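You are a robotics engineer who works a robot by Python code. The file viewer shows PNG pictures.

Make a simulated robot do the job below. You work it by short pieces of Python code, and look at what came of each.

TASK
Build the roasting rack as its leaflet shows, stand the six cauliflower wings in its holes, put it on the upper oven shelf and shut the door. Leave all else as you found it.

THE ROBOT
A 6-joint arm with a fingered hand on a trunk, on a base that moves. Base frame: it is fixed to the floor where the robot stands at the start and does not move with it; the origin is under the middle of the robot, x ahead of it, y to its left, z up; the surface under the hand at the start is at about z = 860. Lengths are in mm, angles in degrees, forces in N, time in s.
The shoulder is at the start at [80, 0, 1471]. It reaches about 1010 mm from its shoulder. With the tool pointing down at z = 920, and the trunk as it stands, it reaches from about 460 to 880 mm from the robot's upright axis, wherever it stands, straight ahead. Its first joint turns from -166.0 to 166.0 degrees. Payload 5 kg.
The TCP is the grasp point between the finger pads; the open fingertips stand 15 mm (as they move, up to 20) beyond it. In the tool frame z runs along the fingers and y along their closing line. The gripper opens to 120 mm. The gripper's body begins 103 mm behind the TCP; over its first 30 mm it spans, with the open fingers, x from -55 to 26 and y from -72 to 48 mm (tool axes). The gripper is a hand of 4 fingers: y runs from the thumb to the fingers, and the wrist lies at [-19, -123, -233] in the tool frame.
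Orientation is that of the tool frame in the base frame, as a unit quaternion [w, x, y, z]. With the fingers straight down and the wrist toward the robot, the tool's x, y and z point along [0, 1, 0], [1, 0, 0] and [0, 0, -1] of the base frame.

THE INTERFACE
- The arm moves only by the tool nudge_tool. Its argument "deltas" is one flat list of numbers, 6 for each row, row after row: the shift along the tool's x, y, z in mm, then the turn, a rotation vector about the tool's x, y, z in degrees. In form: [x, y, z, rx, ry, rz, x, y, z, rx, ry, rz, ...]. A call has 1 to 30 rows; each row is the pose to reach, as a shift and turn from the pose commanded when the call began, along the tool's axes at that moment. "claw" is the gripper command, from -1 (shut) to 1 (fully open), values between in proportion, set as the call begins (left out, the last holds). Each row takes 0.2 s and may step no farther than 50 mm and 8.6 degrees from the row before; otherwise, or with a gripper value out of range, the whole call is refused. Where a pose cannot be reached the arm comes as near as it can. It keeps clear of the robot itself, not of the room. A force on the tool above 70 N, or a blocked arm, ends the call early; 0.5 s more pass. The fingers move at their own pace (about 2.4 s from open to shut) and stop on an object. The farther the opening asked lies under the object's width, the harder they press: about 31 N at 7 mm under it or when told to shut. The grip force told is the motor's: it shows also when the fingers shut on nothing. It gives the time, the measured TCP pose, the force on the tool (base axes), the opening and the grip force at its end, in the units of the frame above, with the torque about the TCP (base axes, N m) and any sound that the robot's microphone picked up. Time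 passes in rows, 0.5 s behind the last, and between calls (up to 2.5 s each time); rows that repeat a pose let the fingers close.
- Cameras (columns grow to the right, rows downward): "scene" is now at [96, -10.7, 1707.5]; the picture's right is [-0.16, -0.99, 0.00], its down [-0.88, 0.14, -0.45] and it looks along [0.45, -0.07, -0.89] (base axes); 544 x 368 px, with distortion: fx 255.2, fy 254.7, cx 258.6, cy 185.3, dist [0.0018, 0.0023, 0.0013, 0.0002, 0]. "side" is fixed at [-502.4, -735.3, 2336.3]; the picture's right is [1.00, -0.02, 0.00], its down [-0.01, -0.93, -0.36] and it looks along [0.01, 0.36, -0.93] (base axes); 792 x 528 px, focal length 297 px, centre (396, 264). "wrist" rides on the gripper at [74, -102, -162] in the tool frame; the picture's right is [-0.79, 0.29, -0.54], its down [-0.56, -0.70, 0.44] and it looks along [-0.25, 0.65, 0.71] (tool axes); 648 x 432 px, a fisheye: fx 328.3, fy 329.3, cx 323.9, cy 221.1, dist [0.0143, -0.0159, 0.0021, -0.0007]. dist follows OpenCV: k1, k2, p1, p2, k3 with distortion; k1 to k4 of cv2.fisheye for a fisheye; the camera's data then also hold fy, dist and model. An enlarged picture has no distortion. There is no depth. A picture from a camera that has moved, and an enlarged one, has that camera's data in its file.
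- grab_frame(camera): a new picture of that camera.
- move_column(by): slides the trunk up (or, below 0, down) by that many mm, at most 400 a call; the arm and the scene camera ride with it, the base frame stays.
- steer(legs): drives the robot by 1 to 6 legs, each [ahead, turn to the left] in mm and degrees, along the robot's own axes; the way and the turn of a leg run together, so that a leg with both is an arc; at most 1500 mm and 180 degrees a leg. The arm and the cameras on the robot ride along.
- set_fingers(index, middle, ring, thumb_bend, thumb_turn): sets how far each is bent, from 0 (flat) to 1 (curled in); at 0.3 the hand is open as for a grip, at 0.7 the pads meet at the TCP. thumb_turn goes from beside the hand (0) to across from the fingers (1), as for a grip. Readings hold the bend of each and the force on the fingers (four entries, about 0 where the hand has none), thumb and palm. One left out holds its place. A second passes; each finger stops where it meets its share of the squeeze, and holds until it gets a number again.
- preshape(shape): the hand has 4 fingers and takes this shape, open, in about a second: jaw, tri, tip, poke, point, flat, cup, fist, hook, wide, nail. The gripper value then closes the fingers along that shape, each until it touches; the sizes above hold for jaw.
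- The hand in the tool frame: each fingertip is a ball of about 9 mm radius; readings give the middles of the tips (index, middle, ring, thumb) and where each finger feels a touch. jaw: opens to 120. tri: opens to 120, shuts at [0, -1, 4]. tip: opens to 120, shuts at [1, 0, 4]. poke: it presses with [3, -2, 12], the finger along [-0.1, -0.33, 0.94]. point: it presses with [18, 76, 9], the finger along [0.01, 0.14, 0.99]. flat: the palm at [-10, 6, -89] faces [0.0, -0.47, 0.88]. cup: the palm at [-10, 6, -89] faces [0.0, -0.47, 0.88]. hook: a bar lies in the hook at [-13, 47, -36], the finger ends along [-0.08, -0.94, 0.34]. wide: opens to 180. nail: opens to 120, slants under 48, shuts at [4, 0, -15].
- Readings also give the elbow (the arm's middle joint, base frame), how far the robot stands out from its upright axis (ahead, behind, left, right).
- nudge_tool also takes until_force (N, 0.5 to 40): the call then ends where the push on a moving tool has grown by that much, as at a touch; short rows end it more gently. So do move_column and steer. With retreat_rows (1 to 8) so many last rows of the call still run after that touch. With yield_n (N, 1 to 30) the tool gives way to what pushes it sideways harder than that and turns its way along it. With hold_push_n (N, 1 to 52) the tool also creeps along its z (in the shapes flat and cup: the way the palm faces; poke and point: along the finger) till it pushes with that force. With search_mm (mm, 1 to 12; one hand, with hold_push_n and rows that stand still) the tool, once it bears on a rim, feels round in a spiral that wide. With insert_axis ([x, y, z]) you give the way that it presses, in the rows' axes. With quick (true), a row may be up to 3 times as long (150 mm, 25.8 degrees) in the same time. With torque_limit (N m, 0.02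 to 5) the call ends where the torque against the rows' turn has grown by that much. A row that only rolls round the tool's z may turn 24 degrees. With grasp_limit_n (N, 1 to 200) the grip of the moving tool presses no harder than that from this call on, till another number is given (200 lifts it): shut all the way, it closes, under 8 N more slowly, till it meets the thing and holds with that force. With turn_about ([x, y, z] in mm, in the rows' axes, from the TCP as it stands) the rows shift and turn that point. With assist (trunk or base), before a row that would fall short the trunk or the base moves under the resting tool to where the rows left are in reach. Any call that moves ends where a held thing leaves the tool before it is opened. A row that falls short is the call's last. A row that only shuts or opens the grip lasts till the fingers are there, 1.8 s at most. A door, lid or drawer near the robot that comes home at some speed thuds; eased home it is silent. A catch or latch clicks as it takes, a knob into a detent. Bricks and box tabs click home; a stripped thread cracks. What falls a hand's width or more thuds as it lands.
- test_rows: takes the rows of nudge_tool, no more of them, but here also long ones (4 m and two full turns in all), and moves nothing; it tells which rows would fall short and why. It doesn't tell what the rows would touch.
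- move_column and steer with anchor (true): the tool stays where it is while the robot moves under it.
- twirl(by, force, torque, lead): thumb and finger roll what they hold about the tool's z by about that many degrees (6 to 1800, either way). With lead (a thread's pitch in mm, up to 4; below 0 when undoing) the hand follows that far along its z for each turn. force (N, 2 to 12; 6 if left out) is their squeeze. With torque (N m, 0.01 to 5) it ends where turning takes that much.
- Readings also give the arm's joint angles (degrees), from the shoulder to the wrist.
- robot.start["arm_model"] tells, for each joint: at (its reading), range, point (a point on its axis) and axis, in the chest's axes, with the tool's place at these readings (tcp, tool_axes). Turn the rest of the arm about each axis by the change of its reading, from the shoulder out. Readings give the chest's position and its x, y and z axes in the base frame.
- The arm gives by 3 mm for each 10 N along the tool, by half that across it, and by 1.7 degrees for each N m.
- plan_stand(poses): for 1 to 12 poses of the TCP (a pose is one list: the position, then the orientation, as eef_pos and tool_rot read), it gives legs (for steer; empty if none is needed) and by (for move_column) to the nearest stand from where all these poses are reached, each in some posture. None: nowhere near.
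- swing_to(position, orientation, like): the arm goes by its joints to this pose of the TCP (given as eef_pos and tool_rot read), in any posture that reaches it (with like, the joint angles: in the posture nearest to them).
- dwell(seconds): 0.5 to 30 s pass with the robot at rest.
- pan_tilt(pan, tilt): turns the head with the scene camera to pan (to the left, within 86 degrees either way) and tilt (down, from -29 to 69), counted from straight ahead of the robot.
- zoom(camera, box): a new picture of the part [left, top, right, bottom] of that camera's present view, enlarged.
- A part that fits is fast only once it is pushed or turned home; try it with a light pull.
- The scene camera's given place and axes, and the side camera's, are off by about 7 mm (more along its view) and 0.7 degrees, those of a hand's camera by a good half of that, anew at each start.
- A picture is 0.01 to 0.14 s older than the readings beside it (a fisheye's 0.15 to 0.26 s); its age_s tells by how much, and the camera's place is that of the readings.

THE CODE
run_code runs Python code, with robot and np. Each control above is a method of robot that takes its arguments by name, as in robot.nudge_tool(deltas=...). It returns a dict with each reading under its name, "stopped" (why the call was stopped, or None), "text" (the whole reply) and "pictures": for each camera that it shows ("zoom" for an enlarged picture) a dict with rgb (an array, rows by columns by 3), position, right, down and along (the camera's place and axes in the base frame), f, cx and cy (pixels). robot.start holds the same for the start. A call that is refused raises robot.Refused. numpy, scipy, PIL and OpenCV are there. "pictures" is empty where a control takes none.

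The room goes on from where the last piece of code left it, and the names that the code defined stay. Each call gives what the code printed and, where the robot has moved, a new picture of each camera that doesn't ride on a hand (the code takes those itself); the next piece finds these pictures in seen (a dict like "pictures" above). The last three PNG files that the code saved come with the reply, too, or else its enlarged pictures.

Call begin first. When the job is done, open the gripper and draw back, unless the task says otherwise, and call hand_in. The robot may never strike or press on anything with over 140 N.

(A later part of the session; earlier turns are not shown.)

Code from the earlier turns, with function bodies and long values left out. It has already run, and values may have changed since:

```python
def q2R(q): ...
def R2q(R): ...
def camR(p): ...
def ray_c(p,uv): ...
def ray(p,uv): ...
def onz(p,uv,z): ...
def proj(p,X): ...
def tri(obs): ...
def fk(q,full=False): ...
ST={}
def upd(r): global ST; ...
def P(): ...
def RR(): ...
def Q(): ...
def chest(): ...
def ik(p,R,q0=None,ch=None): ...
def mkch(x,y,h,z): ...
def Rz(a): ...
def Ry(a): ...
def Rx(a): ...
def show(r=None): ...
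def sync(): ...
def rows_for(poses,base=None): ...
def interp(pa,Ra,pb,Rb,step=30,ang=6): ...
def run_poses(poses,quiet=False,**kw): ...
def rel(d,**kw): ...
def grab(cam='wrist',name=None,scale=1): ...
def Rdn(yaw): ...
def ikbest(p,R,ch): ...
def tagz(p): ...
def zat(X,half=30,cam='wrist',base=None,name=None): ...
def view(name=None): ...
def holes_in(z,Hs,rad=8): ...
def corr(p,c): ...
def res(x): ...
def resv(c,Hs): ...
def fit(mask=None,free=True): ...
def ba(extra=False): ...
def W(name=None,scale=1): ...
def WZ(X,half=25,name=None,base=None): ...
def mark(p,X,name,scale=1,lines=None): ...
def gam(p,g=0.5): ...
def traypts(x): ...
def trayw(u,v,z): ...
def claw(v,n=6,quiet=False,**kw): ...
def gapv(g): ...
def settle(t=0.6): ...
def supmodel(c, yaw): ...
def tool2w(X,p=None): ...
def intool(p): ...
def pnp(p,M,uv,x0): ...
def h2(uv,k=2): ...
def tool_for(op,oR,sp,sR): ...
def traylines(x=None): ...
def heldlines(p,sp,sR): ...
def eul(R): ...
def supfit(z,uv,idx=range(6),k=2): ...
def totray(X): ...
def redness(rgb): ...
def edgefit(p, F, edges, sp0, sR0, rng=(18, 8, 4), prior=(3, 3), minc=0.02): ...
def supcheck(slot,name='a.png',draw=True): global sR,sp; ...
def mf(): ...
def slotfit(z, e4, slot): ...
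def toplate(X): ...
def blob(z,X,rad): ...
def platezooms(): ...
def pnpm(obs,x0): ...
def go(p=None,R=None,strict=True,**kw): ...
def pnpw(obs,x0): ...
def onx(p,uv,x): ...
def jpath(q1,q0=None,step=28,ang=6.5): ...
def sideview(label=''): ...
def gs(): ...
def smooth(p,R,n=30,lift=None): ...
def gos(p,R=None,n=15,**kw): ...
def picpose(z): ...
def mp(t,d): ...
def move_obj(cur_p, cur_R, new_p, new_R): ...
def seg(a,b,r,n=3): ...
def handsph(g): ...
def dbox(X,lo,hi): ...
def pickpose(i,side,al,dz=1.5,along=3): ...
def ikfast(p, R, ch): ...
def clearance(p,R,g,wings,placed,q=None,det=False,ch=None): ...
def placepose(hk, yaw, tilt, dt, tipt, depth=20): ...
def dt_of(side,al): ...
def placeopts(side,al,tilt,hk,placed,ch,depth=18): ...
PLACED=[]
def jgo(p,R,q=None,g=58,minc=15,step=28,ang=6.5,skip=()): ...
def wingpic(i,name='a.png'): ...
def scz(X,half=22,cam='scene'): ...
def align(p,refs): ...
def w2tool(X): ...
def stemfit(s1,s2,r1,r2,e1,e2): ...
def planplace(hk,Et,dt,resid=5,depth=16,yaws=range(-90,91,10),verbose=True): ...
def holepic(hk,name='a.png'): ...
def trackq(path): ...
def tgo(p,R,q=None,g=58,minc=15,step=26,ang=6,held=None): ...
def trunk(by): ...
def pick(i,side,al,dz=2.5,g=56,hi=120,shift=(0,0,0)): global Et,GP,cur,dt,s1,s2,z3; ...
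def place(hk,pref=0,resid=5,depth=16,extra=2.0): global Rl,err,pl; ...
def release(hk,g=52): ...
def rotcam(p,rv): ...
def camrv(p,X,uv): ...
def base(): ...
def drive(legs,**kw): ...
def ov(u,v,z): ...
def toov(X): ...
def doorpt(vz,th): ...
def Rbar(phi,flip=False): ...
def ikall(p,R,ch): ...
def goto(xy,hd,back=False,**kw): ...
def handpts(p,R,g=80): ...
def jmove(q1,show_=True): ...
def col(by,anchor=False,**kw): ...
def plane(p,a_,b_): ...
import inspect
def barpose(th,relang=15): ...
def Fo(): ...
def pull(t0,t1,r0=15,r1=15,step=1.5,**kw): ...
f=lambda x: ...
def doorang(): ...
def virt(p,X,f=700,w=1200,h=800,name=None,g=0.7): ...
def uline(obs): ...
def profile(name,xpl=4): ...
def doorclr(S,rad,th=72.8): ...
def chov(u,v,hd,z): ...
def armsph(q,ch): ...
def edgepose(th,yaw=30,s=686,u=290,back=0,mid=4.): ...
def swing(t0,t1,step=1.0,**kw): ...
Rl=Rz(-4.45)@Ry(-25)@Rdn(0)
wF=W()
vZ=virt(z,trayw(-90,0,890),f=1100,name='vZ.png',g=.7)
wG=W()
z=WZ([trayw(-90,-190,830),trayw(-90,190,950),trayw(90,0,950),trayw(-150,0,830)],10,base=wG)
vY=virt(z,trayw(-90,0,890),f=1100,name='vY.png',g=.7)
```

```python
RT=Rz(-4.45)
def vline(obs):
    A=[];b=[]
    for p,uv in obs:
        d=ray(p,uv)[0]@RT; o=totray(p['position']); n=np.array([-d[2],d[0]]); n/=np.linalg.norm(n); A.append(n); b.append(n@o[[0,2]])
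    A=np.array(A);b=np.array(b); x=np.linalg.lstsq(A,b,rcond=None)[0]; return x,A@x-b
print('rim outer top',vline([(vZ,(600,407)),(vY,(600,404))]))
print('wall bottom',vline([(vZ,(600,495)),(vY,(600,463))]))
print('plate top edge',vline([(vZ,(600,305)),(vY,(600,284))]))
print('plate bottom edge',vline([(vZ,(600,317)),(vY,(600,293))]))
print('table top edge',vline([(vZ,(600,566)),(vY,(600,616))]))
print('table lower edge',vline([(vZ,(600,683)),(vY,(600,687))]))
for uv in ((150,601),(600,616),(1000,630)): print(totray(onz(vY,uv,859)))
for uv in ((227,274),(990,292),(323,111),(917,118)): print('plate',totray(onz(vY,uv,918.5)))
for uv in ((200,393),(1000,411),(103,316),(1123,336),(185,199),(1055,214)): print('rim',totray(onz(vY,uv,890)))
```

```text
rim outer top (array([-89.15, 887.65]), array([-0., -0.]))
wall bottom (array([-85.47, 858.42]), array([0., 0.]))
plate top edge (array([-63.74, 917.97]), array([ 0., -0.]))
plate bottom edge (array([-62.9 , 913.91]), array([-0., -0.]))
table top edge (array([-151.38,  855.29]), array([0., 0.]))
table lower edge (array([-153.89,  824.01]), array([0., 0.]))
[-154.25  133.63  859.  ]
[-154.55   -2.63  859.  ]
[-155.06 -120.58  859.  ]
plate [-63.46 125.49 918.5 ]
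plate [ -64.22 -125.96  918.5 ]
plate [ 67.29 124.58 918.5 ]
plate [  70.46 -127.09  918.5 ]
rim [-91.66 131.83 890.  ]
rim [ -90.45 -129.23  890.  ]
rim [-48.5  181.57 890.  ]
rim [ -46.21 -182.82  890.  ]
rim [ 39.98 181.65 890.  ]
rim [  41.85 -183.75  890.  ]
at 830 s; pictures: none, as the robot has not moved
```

```python
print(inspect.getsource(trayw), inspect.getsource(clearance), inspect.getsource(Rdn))
EDGE=-153.5
claw(gapv(84),n=5,grasp_limit_n=200); settle(); tp=np.array(ST['fingertips']); print(tp)
dy=np.degrees(np.arctan2(tp[0,0]-tp[3,0],tp[0,1]-tp[3,1])); print(dy)
for s_ in (1,-1):
    Rpush=Rdn(90-4.45+s_*dy); print(s_,(tp@Rpush.T@RT).round(1).tolist())
for bx in (-150,-220):
    ch=mkch(bx,-10,-4.5,1548)
    for u,z in ((125,1030),(125,878),(-30,878),(-30,1030)):
        q,e=ikbest(trayw(u,0,z),Rdn(85),ch); print(bx,u,z,np.round(q),round(e,1))
```

```text
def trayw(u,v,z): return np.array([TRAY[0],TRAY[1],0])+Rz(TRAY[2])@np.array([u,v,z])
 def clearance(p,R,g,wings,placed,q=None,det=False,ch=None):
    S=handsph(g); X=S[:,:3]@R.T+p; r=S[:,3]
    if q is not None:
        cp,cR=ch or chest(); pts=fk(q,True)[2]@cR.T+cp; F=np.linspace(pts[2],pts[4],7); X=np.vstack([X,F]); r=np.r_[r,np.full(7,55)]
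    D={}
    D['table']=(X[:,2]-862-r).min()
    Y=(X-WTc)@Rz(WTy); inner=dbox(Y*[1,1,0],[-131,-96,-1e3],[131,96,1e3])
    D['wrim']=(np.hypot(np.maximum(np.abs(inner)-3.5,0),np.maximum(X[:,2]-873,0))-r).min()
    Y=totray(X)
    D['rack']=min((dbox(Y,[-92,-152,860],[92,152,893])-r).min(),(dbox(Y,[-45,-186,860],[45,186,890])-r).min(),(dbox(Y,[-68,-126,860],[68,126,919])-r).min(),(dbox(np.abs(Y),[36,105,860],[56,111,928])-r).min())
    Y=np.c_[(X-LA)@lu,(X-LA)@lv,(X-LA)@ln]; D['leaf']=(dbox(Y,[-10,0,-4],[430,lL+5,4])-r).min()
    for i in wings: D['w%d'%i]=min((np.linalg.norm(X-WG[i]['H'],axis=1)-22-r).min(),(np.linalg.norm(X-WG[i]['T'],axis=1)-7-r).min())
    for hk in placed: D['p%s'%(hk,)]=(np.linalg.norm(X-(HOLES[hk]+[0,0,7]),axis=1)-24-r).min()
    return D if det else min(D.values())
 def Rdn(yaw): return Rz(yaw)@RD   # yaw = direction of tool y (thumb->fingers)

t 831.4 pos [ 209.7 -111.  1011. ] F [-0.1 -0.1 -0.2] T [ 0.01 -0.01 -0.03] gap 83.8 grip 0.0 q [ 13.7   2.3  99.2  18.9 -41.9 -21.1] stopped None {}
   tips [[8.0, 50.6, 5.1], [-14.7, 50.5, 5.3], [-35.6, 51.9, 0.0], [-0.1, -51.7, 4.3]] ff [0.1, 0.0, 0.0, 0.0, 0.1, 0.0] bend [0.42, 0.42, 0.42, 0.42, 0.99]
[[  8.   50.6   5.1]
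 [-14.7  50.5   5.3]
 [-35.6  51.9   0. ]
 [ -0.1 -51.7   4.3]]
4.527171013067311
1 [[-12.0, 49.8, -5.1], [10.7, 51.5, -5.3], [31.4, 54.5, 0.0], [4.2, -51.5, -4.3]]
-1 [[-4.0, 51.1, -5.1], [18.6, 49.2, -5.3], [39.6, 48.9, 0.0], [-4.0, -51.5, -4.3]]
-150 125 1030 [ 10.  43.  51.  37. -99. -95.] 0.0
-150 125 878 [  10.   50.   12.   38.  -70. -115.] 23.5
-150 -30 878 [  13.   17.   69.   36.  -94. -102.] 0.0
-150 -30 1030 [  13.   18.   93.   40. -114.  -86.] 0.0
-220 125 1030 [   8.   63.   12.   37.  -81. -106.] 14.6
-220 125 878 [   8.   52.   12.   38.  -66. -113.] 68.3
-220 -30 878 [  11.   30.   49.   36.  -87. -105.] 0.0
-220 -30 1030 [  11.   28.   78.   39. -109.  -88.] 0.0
at 832 s; pictures: scene, side
```

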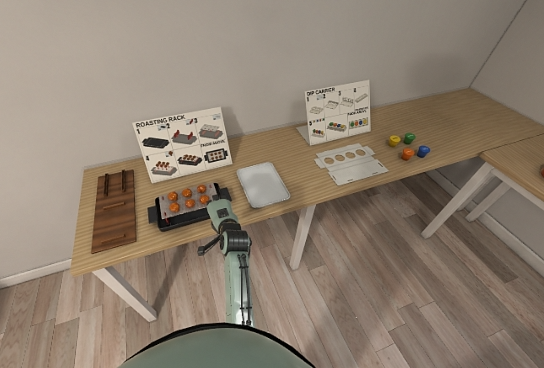

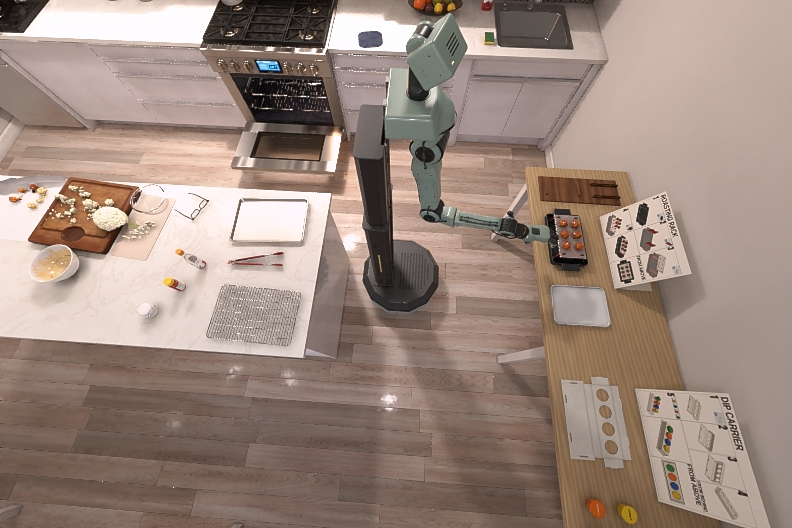

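```python
Rpush=Rdn(81.0)
print(ik([245,-40,1040],Rpush))
go([245,-40,1040],Rpush,step=30)
drive([[305,0]])
p=trayw(125,0,1030); print(ik(p,Rpush)); go(p,Rpush,step=25); settle()
print(clearance(trayw(125,0,881),Rpush,84,[],PLACED,det=True))
w=W(); mark(w,[trayw(90,0,889),trayw(90,100,889),trayw(90,-100,889)],'w.png',1.5)
```

```text
(array([ 10.93,  42.6 ,  54.01,  37.27, -99.37, -91.45]), 2.2866247983452683e-13)
t 835.4 pos [ 246.4  -38.3 1042. ] F [ 0.9 -0.5  1. ] T [ 0.   -0.01 -0.03] gap 83.8 grip 0.0 q [ 10.8  42.4  54.6  37.3 -99.5 -91.3] stopped None {}
base [-144.    -5.7   -4.8] [-144.9, -7.4, 1545.5] tcp [ 556.4  -63.8 1041.6] None
(array([ 10.07,  40.33,  56.69,  37.32, -99.06, -90.39]), 3.6686154951257867e-13)
t 839.4 pos [ 548.1  -50.1 1028.9] F [ 0.4 -0.1 -0.2] T [0.07 0.01 0.01] gap 83.8 grip 0.1 q [  9.9  40.   57.1  37.3 -99.  -90.3] stopped None {}
{'table': np.float64(4.499999999999886), 'wrim': np.float64(188.33306490877408), 'rack': np.float64(15.475618625584048), 'leaf': np.float64(62.6189047628819), 'p(-1, 1)': np.float64(114.09987297912718), 'p(-1, 0)': np.float64(114.14415208434215), 'p(-1, -1)': np.float64(98.45589747797828), 'p(1, 1)': np.float64(50.1162368758453), 'p(1, 0)': np.float64(57.31983247512599), 'p(1, -1)': np.float64(47.89933296779142)}
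at 840 s; pictures: scene, side, w.png
```

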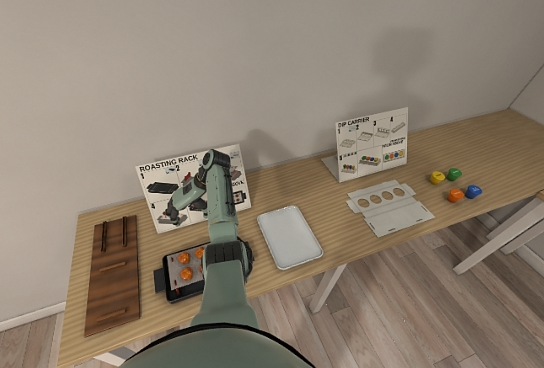

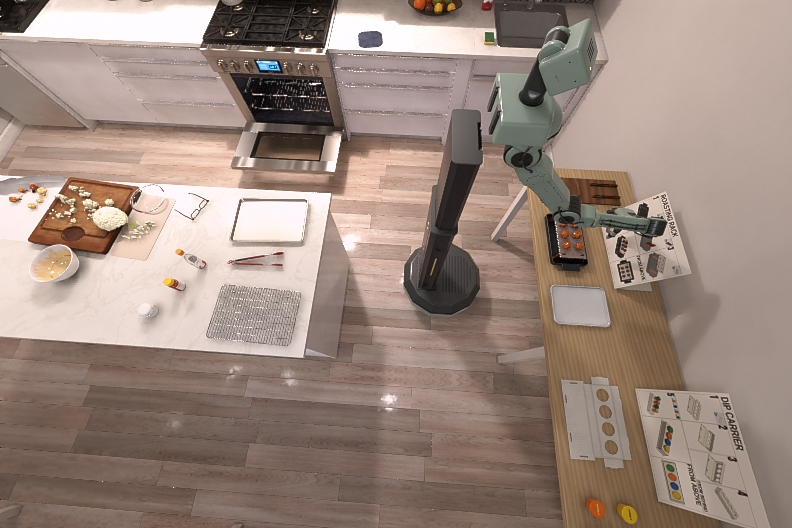

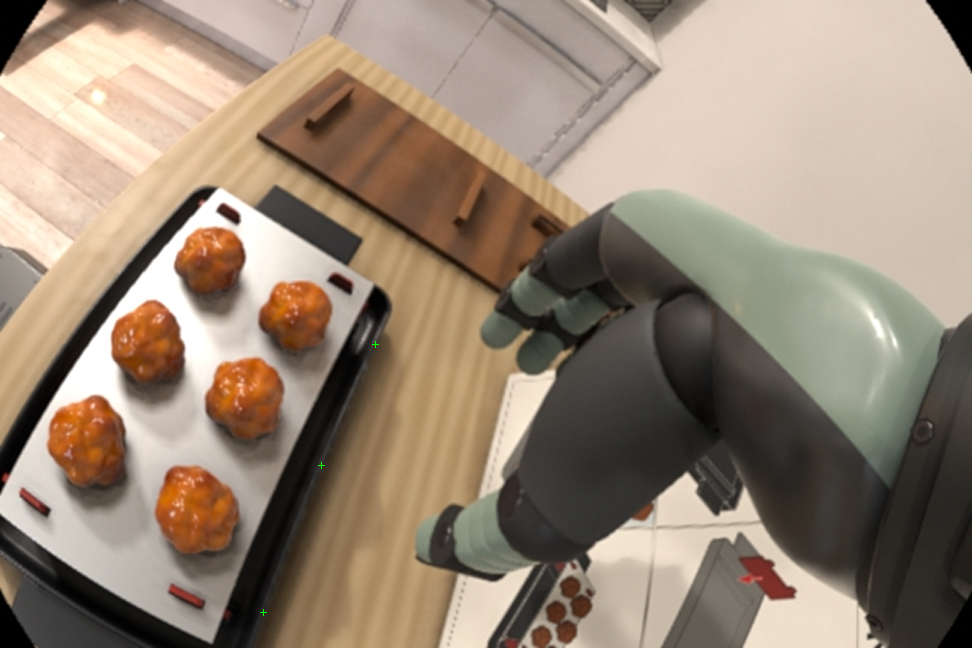

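```python
col(-100)
go(trayw(125,0,882),Rpush,step=15,until_force=4); settle(); print(totray(P()))
go(trayw(106,0,882),Rpush,step=5); settle(); gs(); print(totray(P()),mf()@RT)
w=W(); mark(w,[trayw(90,0,889),trayw(90,100,889),trayw(90,-100,889)],'w.png',1.5)
```

```text
chest 1444.2 tcp(oven) [ 2097.65 -1339.78   931.2 ] None
t 844.7 pos [546.  -51.8 881.4] F [0.7 0.7 0.5] T [ 0.01  0.03 -0.01] gap 83.8 grip 0.0 q [ 10.2  40.4  48.2  36.9 -92.2 -95.2] stopped None {}
[122.57  -0.46 881.3 ]
t 846.5 pos [528.3 -50.5 880. ] F [ 0.9 -0.7 -0.4] T [0.03 0.   0.01] gap 83.9 grip 0.0 q [ 10.4  36.6  55.2  37.  -94.9 -93.5] stopped None {}
   touch [None, None, None, [9.3, -54.2, -5.2]] ff [0.1, 0.0, 0.1, 0.1, 1.2] gap 83.8
[104.21  -0.49 880.  ] [ 1.3  -0.25  0.12]
at 847 s; pictures: scene, side, w.png
```

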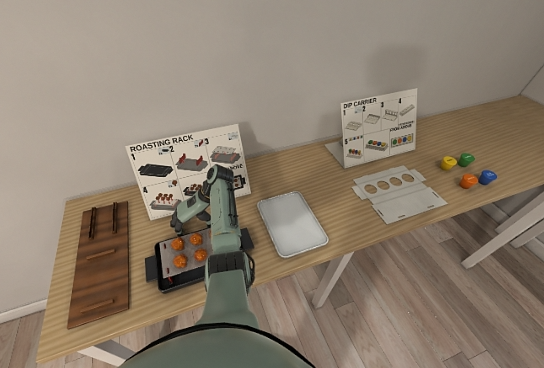

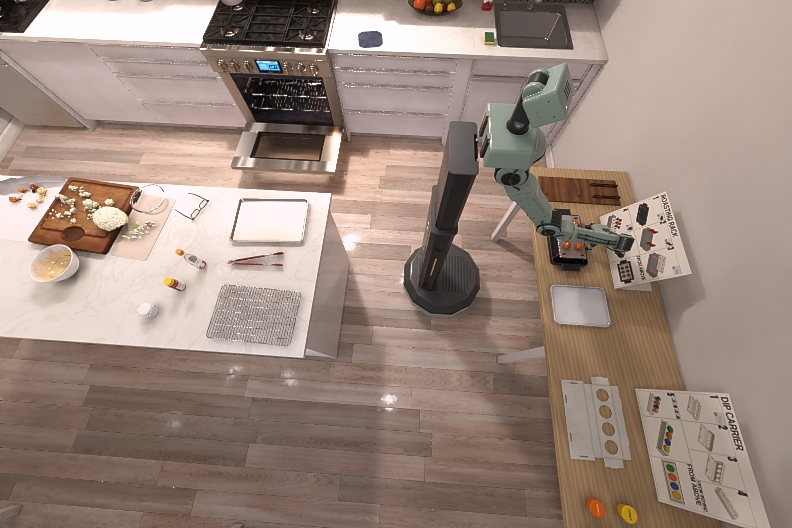

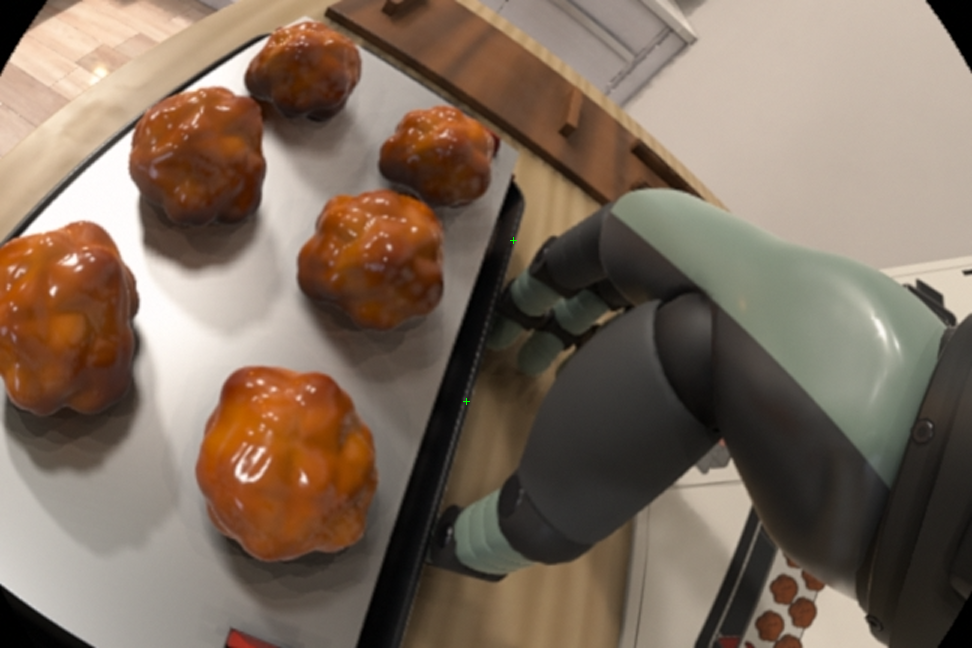

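```python
gos(trayw(64,0,883),Rpush,n=16); settle(); gs(); print(totray(P()),mf()@RT, ST['fingertips'])
w=W(); d_=-40
mark(w,None,'w.png',1.5,lines=[[trayw(90+d_,v,889) for v in (140,-140)],[trayw(66+d_,v,918.5) for v in (125,-125)]])
```

```text
t 850.8 pos [490.2 -46.9 882.9] F [ 4.9 -0.3  0.5] T [ 0.01  0.03 -0.03] gap 80.6 grip 1.0 q [ 11.2  29.2  68.3  37.4 -99.7 -90.5] stopped None {}
   touch [[15.1, 51.2, -3.6], None, None, [7.0, -51.9, -5.0]] ff [4.1, 0.0, 0.0, 0.0, 1.7] gap 81.6
[ 66.57  -0.11 882.9 ] [ 5.33 -0.43 -0.11] [[6.9, 49.1, 5.1], [-14.8, 51.7, 4.9], [-35.6, 51.9, 0.0], [-1.5, -50.0, 4.6]]
at 851 s; pictures: scene, side, w.png
```

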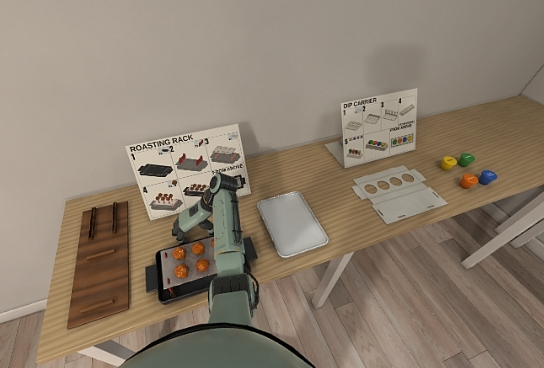

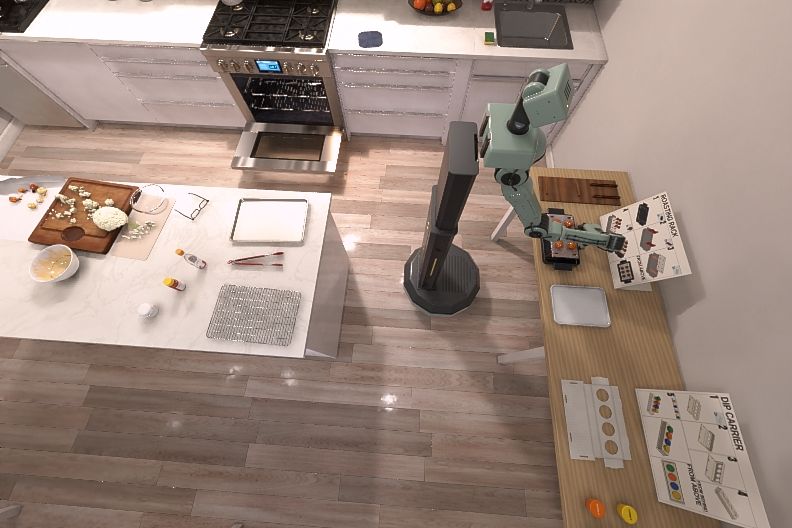

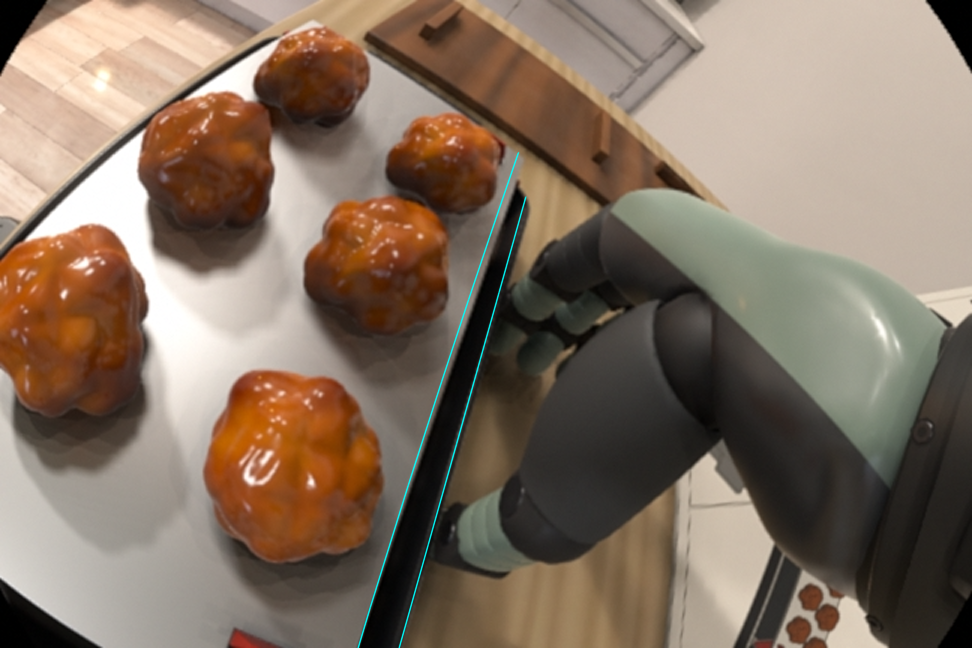

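```python
gos(trayw(-12,0,883),Rpush,n=26); settle(); gs(); print(totray(P()),mf()@RT)
w=W(); d_=totray(P())[0]-104.5; print(d_)
mark(w,None,'w.png',1.5,lines=[[trayw(90+d_,v,889) for v in (140,-140)],[trayw(66+d_,v,918.5) for v in (125,-125)],[trayw(EDGE,v,859) for v in (450,150)]])
z=scz(trayw(-120,0,880),120,cam='side') if False else None
```

```text
t 856.7 pos [413.7 -40.9 881.9] F [ 5.1 -1.1 -0.1] T [ 0.04  0.   -0.05] gap 82.6 grip 0.8 q [  12.9   17.8   86.4   38.4 -106.1  -87.7] stopped None {}
   touch [[14.3, 51.9, -4.8], None, None, [7.0, -52.8, -5.0]] ff [2.7, 0.0, 0.0, 0.0, 2.4] gap 82.6
[-10.48   0.11 881.9 ] [ 4.94 -0.21  0.02]
-114.97825640509316
at 857 s; pictures: scene, side, w.png
```

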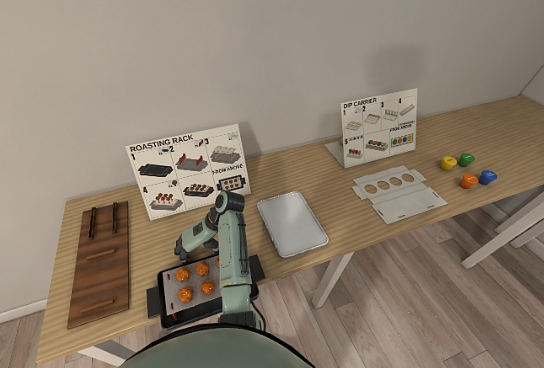

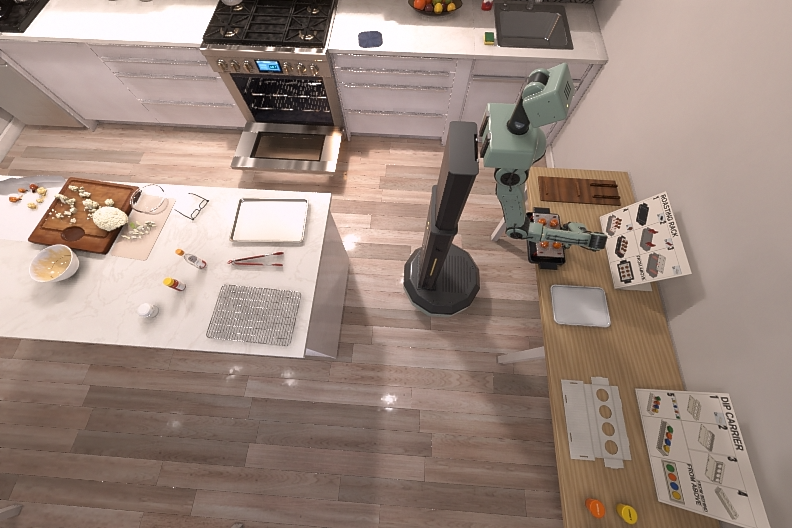

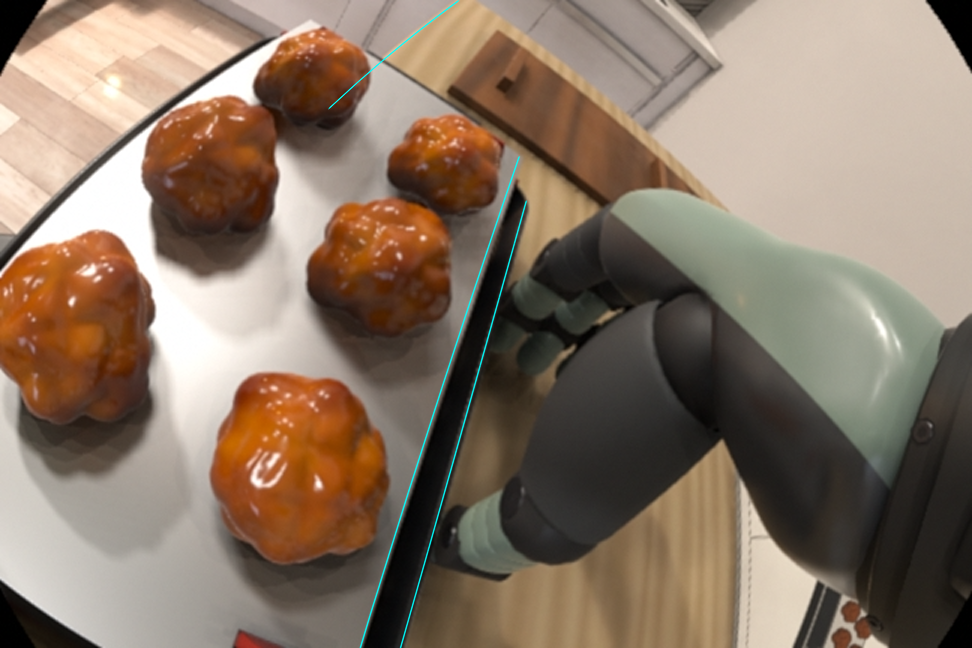

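```python
gos(trayw(-26.5,0,882),Rpush,n=12); settle(); gs(); print(totray(P()),mf()@RT)
RU=totray(P())[0]-104.5; print('rack centre u',RU)
gos(trayw(5,0,883),Rpush,n=10); settle()
w=W(); mark(w,None,'w.png',1.5,lines=[[trayw(90+RU,v,889) for v in (140,-140)],[trayw(66+RU,v,918.5) for v in (125,-125)],[trayw(EDGE,v,859) for v in (450,150)]])
col(110)
go(trayw(30,0,1040),Rpush,step=20); settle()
w=W(); mark(w,None,'w2.png',1.5,lines=[[trayw(90+RU,v,889) for v in (140,-140)],[trayw(u+RU,v,918.5) for u,v in ((66,125),(66,-125),(-65,-125),(-65,125),(66,125))],[trayw(EDGE,v,859) for v in (450,150)]])
```

```text
t 860.0 pos [400.2 -40.1 882.4] F [ 7.2 -0.1  0.9] T [ 0.01  0.06 -0.01] gap 82.5 grip 0.6 q [  13.2   15.8   89.3   38.6 -106.9  -87.5] stopped None {}
   touch [[14.0, 52.4, -4.5], None, None, [6.6, -52.6, -5.7]] ff [3.6, 0.0, 0.0, 0.0, 3.4] gap 82.5
[-24.    -0.14 882.4 ] [ 6.8  -0.52  1.56]
rack centre u -128.4996174314563
t 863.0 pos [428.1 -42.1 882.4] F [-1.  -0.3  0.5] T [0.02 0.   0.01] gap 83.5 grip 0.1 q [  12.5   20.    82.9   38.2 -105.   -88.2] stopped None {}
chest 1556.9 tcp(oven) [ 1976.34 -1341.56   991.1 ] None
t 867.1 pos [ 453.6  -46.  1039.7] F [-0.2 -0.8 -0.7] T [-0.03  0.01  0.  ] gap 83.9 grip 0.1 q [  12.    25.1   83.2   39.2 -109.1  -84.8] stopped None {}
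at 868 s; pictures: scene, side, w.png, w2.png
```

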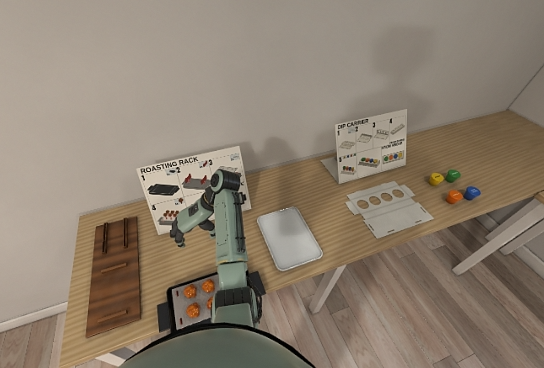

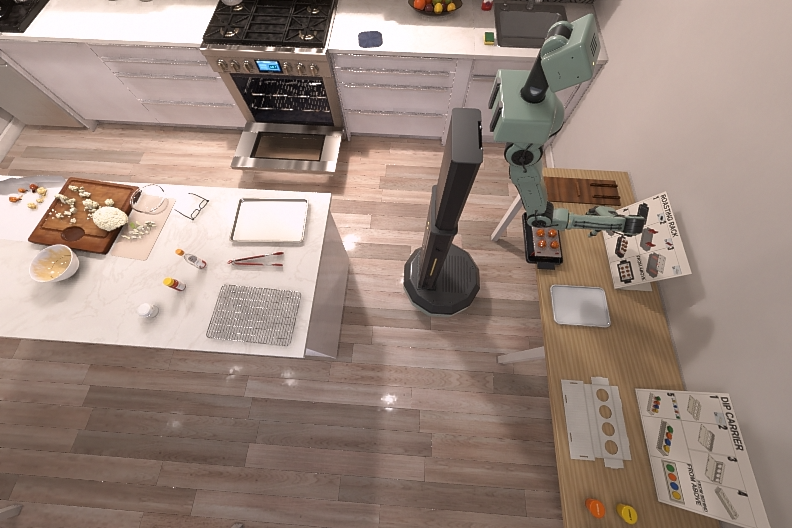

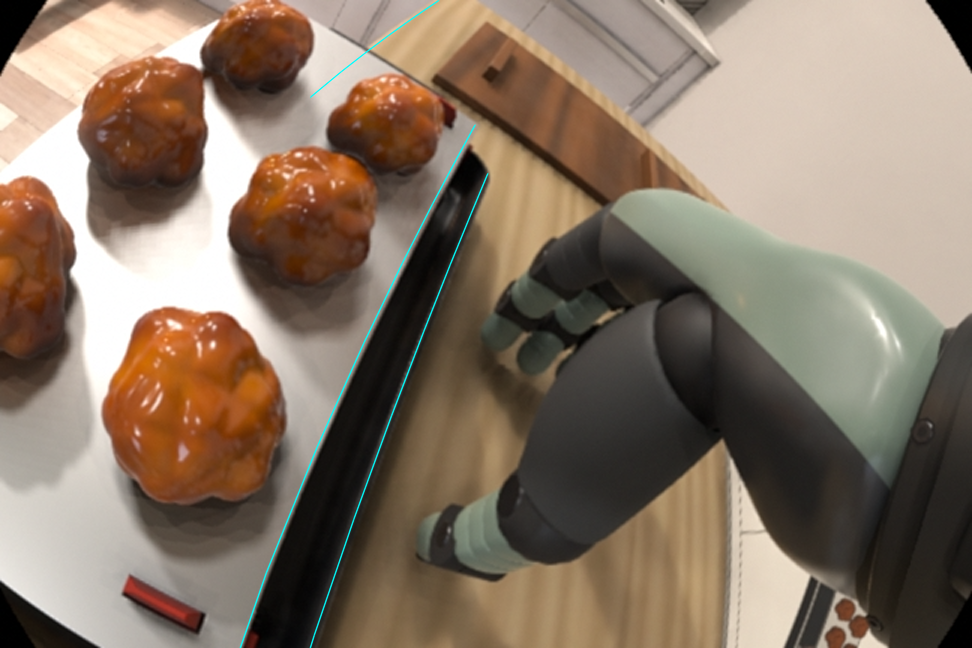

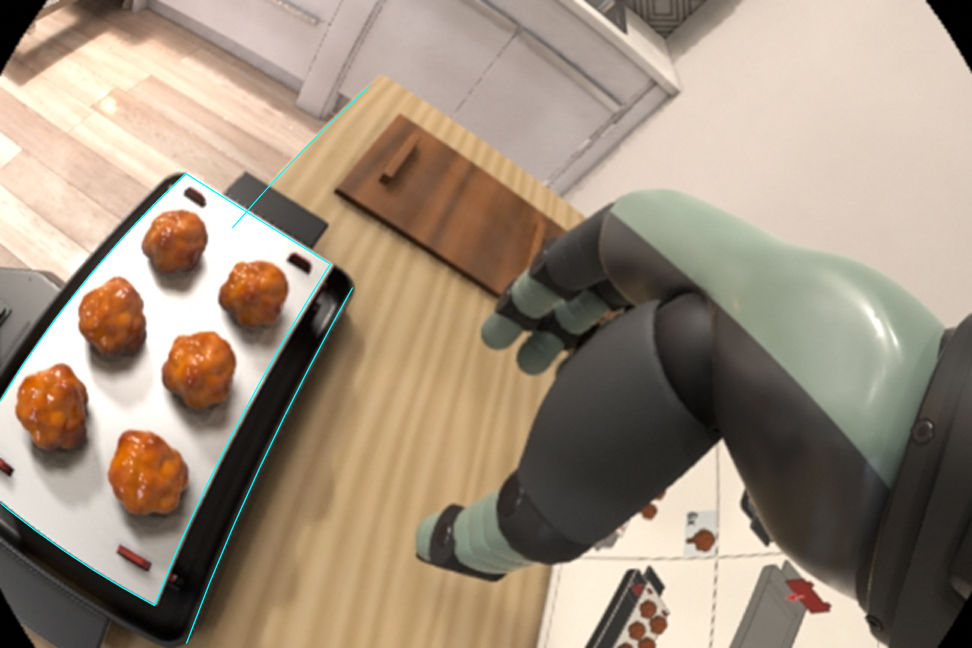

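```python
drive([[-300,0]])
def Rt(phi,yaw=-4.45,roll=0):
    f=np.radians(phi); z=np.array([np.cos(f),0,np.sin(f)]); y=np.array([np.sin(f),0,-np.cos(f)])
    return Rz(yaw)@Rx(roll)@np.array([np.cross(y,z),y,z]).T
q0=np.array([0,20,80,-100,-60,-90.])
pk=trayw(-195,-25,875); wr=pk+Rt(40)@np.array([-19,-123,-233.]); print(pk,wr)
for al in (45,60,75):
    for D in (600,660):
        b_=wr[:2]-D*np.array([np.cos(np.radians(al-4.45)),np.sin(np.radians(al-4.45))])
        for cz in (1250,1330):
            ch=mkch(b_[0],b_[1],al-4.45,cz); out=[]
            for p,R in ((pk,Rt(35)),(pk,Rt(50)),(trayw(-340,-25,850),Rt(40)),(trayw(-340,-25,930),Rt(45))):
                q,e=ik(p,R,q0,ch); out.append(str(np.round(q).astype(int).tolist())+(' E%d'%e if e>1 else ''))
            print(al,D,b_.round(),cz,*out)
print('carry')
for al in (45,60,75):
  for D in (520,600):
    for dz in (-380,-450):
        R=Rt(45,yaw=-al); p=np.array([D,0,1555+dz-79])-R@np.array([-19,-123,-233.])
        q,e=ik(p,R,q0,mkch(0,0,0,1555)); print(al,D,p.round(),np.round(q),round(e))
```

```text
base [-442.6   16.1   -4.6] [-445.3, 16.9, 1556.0] tcp [ 154.3  -20.3 1040.5] None
[227.69 -51.61 875.  ] [-27.61 -12.68 819.45]
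45 600 [-484. -403.] 1250 [0, 20, 69, -87, -45, -92] [1, 26, 49, -120, -52, -59] [-14, 8, 79, -95, -59, -84] [-13, 7, 89, -95, -58, -93]
45 600 [-484. -403.] 1330 [0, 24, 49, -103, -47, -69] [1, 38, 12, -132, -65, -36] E12 [-14, 12, 60, -104, -62, -67] [-13, 9, 74, -104, -60, -77]
45 660 [-529. -442.] 1250 [0, 31, 51, -94, -45, -82] [1, 46, 12, -130, -61, -42] E4 [-12, 17, 66, -98, -58, -80] [-12, 16, 77, -97, -56, -89]
45 660 [-529. -442.] 1330 [0, 44, 12, -117, -52, -48] E4 [1, 42, 12, -131, -59, -38] E44 [-12, 23, 42, -108, -62, -60] [-12, 19, 60, -106, -59, -72]
60 600 [-367. -507.] 1250 [0, 21, 69, -88, -60, -91] [1, 25, 50, -112, -64, -67] [-16, 13, 72, -94, -76, -84] [-15, 12, 83, -97, -74, -93]
60 600 [-367. -507.] 1330 [0, 24, 49, -97, -61, -72] [1, 38, 12, -121, -75, -43] E10 [-16, 18, 50, -98, -78, -67] [-15, 14, 67, -101, -77, -78]
60 660 [-401. -557.] 1250 [0, 32, 51, -92, -60, -83] [1, 46, 12, -119, -72, -49] E3 [-14, 23, 57, -96, -75, -79] [-13, 21, 70, -98, -73, -89]
60 660 [-401. -557.] 1330 [0, 44, 12, -106, -64, -53] E4 [1, 41, 12, -120, -69, -46] E42 [-14, 35, 21, -102, -79, -54] [-13, 25, 50, -102, -76, -72]
75 600 [-227. -578.] 1250 [0, 21, 69, -88, -75, -90] [1, 24, 51, -107, -78, -72] [-16, 19, 63, -93, -92, -82] [-16, 18, 75, -98, -90, -93]
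75 600 [-227. -578.] 1330 [0, 25, 49, -92, -75, -73] [1, 38, 12, -110, -85, -47] E9 [-16, 27, 36, -92, -92, -63] [-16, 21, 57, -98, -92, -78]
75 660 [-247. -635.] 1250 [0, 32, 51, -90, -75, -83] [1, 45, 12, -110, -84, -54] E1 [-14, 31, 44, -93, -90, -75] [-14, 28, 59, -98, -89, -87]
75 660 [-247. -635.] 1330 [0, 44, 12, -96, -76, -56] E4 [1, 41, 12, -110, -80, -51] E40 [-15, 41, 12, -92, -89, -53] E18 [-14, 34, 34, -98, -92, -68]
carry
45 520 [ 685. -191. 1174.] [  -0.    9.   76. -105.  -47.  -76.] 0
45 520 [ 685. -191. 1104.] [  -0.   13.   59. -116.  -51.  -59.] 0
45 600 [ 765. -191. 1174.] [  -0.   23.   57. -110.  -48.  -69.] 0
45 600 [ 765. -191. 1104.] [  -0.   31.   30. -124.  -57.  -47.] 0
60 520 [ 629. -228. 1174.] [  -0.    9.   76. -102.  -61.  -81.] 0
60 520 [ 629. -228. 1104.] [  -0.   13.   59. -108.  -65.  -66.] 0
60 600 [ 709. -228. 1174.] [  -0.   23.   57. -105.  -62.  -74.] 0
60 600 [ 709. -228. 1104.] [  -0.   31.   30. -113.  -69.  -54.] 0
75 520 [ 567. -248. 1174.] [ -0.   9.  76. -99. -76. -84.] 0
75 520 [ 567. -248. 1104.] [  -0.   13.   59. -102.  -78.  -70.] 0
75 600 [ 647. -248. 1174.] [  -0.   23.   57. -101.  -77.  -77.] 0
75 600 [ 647. -248. 1104.] [  -0.   31.   30. -104.  -81.  -58.] 0
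at 870 s; pictures: scene, side
```

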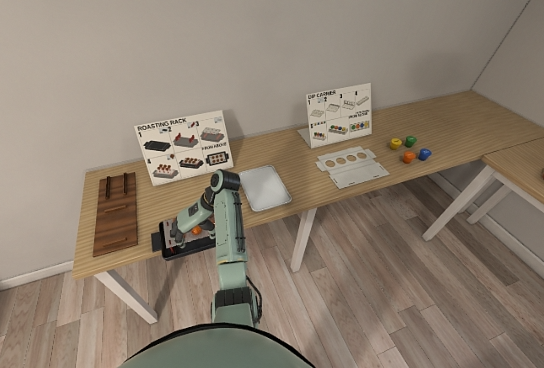

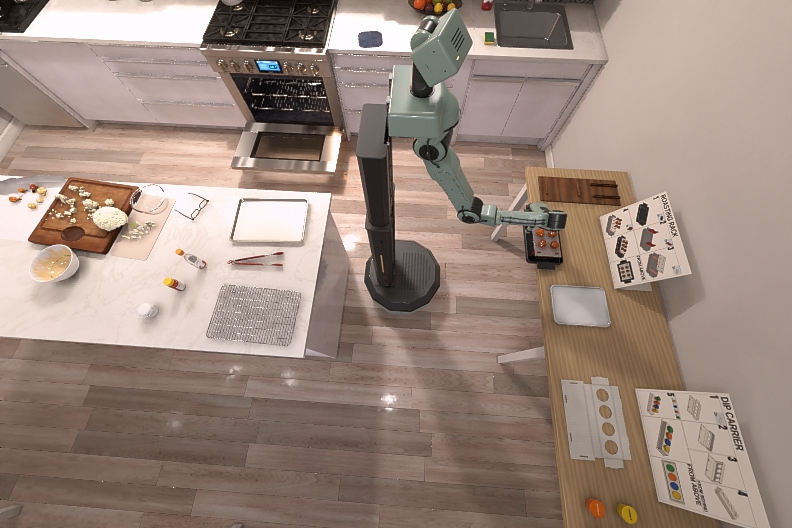

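```python
qM=np.array([0,8,112,-20,-85,-60.])
path=jmove(qM); print([np.round(p_).tolist() for p_,_ in path[::3]], path[-1][0])
print(robot.test_rows(deltas=rows_for(path[:30]))['text'][:60])
assert min(p_[2] for p_,_ in path)>1020
run_poses(path); sync()
goto((-323,-535),60)
upd(robot.pan_tilt(pan=-25,tilt=45))
```

```text
[[155.0, -29.0, 1031.0], [155.0, -64.0, 1018.0], [150.0, -105.0, 1035.0], [139.0, -145.0, 1080.0]] [ 137.96 -146.4  1082.18]
every row is in reach
fingertips at the last pose, as now be
Traceback (most recent call last):
  File "code156", line 4, in <module>
    assert min(p_[2] for p_,_ in path)>1020
           ^^^^^^^^^^^^^^^^^^^^^^^^^^^^^^^^
AssertionError
at 870 s; pictures: scene, side
```

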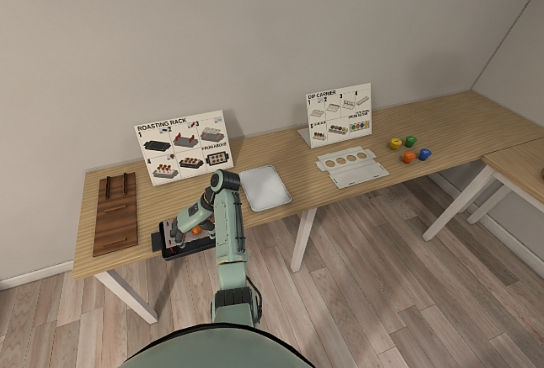

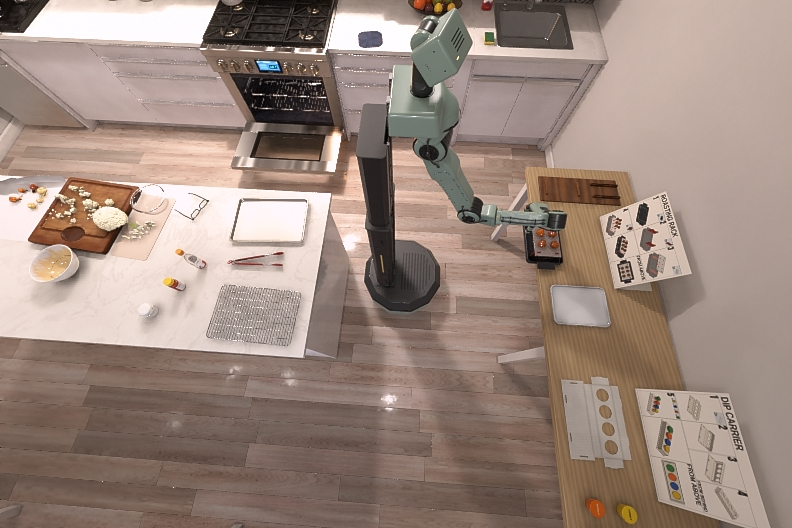

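```python
run_poses(path); sync()
qC=np.array([-15,10,85,-100,-70,-90.])
path=jmove(qC); print([np.round(p_).tolist() for p_,_ in path[::3]], path[-1][0])
print(robot.test_rows(deltas=rows_for(path[:30]))['text'][:60])
assert min(p_[2] for p_,_ in path)>1020
run_poses(path); sync()
goto((-323,-535),60)
upd(robot.pan_tilt(pan=-20,tilt=45))
```

```text
t 873.1 pos [ 139.2 -145.1 1081.7] F [-0.9  0.  -0.8] T [ 0.   -0.03  0.04] gap 83.9 grip 0.0 q [  0.2   7.9 112.1 -19.7 -84.9 -60.4] stopped None {}
[[138.0, -161.0, 1083.0], [136.0, -194.0, 1102.0], [140.0, -208.0, 1137.0], [152.0, -199.0, 1178.0], [170.0, -166.0, 1221.0]] [ 183.43 -133.25 1243.92]
every row is in reach
fingertips at the last pose, as now be
t 876.6 pos [ 182.2 -135.7 1243.2] F [-0.5 -0.2  0.1] T [-0.03 -0.02  0.  ] gap 83.9 grip 0.0 q [ -14.8   10.    84.7 -100.5  -70.2  -89.7] stopped None {}
[[0.0, -73.2], [563.9, 0.0], [0.0, 137.8]]
base [-324.7 -526.2   57. ] [-323.1, -524.7, 1555.7] tcp [ 107.5  -45.1 1242.5] None
at 892 s; pictures: scene, side
```

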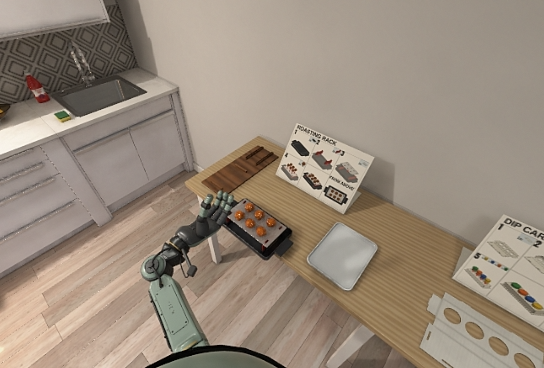

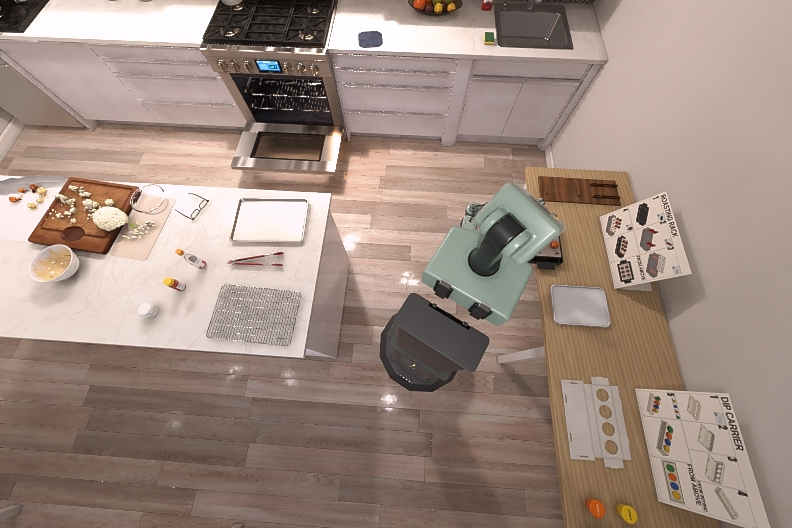

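```python
claw(gapv(54),n=5,grasp_limit_n=200); settle()
PHI=33; Rk=Rt(PHI,roll=3)
tp=np.array(ST['fingertips']); print((tp@Rk.T@RT).round(1))
go(trayw(-330,-25,1190),Rk,step=25)
col(-320); settle()
print(totray(P()),Q())
w=W()
def rackmark(w,name,du=RU,dv=0,dz=0,sc=1.5):
    mark(w,None,name,sc,lines=[[trayw(-89+du,v+dv,888.5+dz) for v in (135,-135)],[trayw(-89+du,v+dv,859+dz) for v in (135,-135)],[trayw(u+du,v+dv,918.5+dz) for u,v in ((66,125),(66,-125),(-64.5,-125),(-64.5,125),(66,125))],[trayw(EDGE,v,859) for v in (450,150)],[trayw(EDGE,v,859) for v in (-450,-150)],[trayw(EDGE,v,824) for v in (-300,300)]])
rackmark(w,'w.png',sc=2)
z=scz(trayw(-230,0,880),55); rackmark(z,'z.png',sc=2)
```

```text
t 894.0 pos [ 106.8  -44.2 1243.7] F [-0.8 -0.3  0.4] T [ 0.01  0.01 -0.01] gap 54.1 grip 0.1 q [ -14.8   10.    84.7 -100.4  -70.3  -89.6] stopped None {}
   tips [[6.6, 36.1, 5.2], [-14.0, 35.5, 5.6], [-36.0, 36.7, 0.1], [-0.1, -37.1, 2.7]] ff [0.0, 0.0, 0.1, 0.0, 0.1, 0.1] bend [0.52, 0.52, 0.52, 0.52, 1.0]
[[ 24.   -5.2 -27.8]
 [ 24.   15.4 -26. ]
 [ 20.1  37.6 -28.8]
 [-17.9  -1.6  32.5]]
t 895.7 pos [  92.3  -40.4 1191.2] F [-0.4  0.1  0.2] T [-0.03  0.01  0.  ] gap 54.0 grip 0.2 q [-19.3  13.   83.6 -84.6 -81.4 -94.7] stopped None {}
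chest 1237.3 tcp(oven) [ 1641.72 -1370.83   869.8 ] None
[-331.12  -24.66  869.7 ] [-19.3  13.   83.2 -84.7 -81.3 -94.3]
at 901 s; pictures: scene, side, w.png, z.png
```

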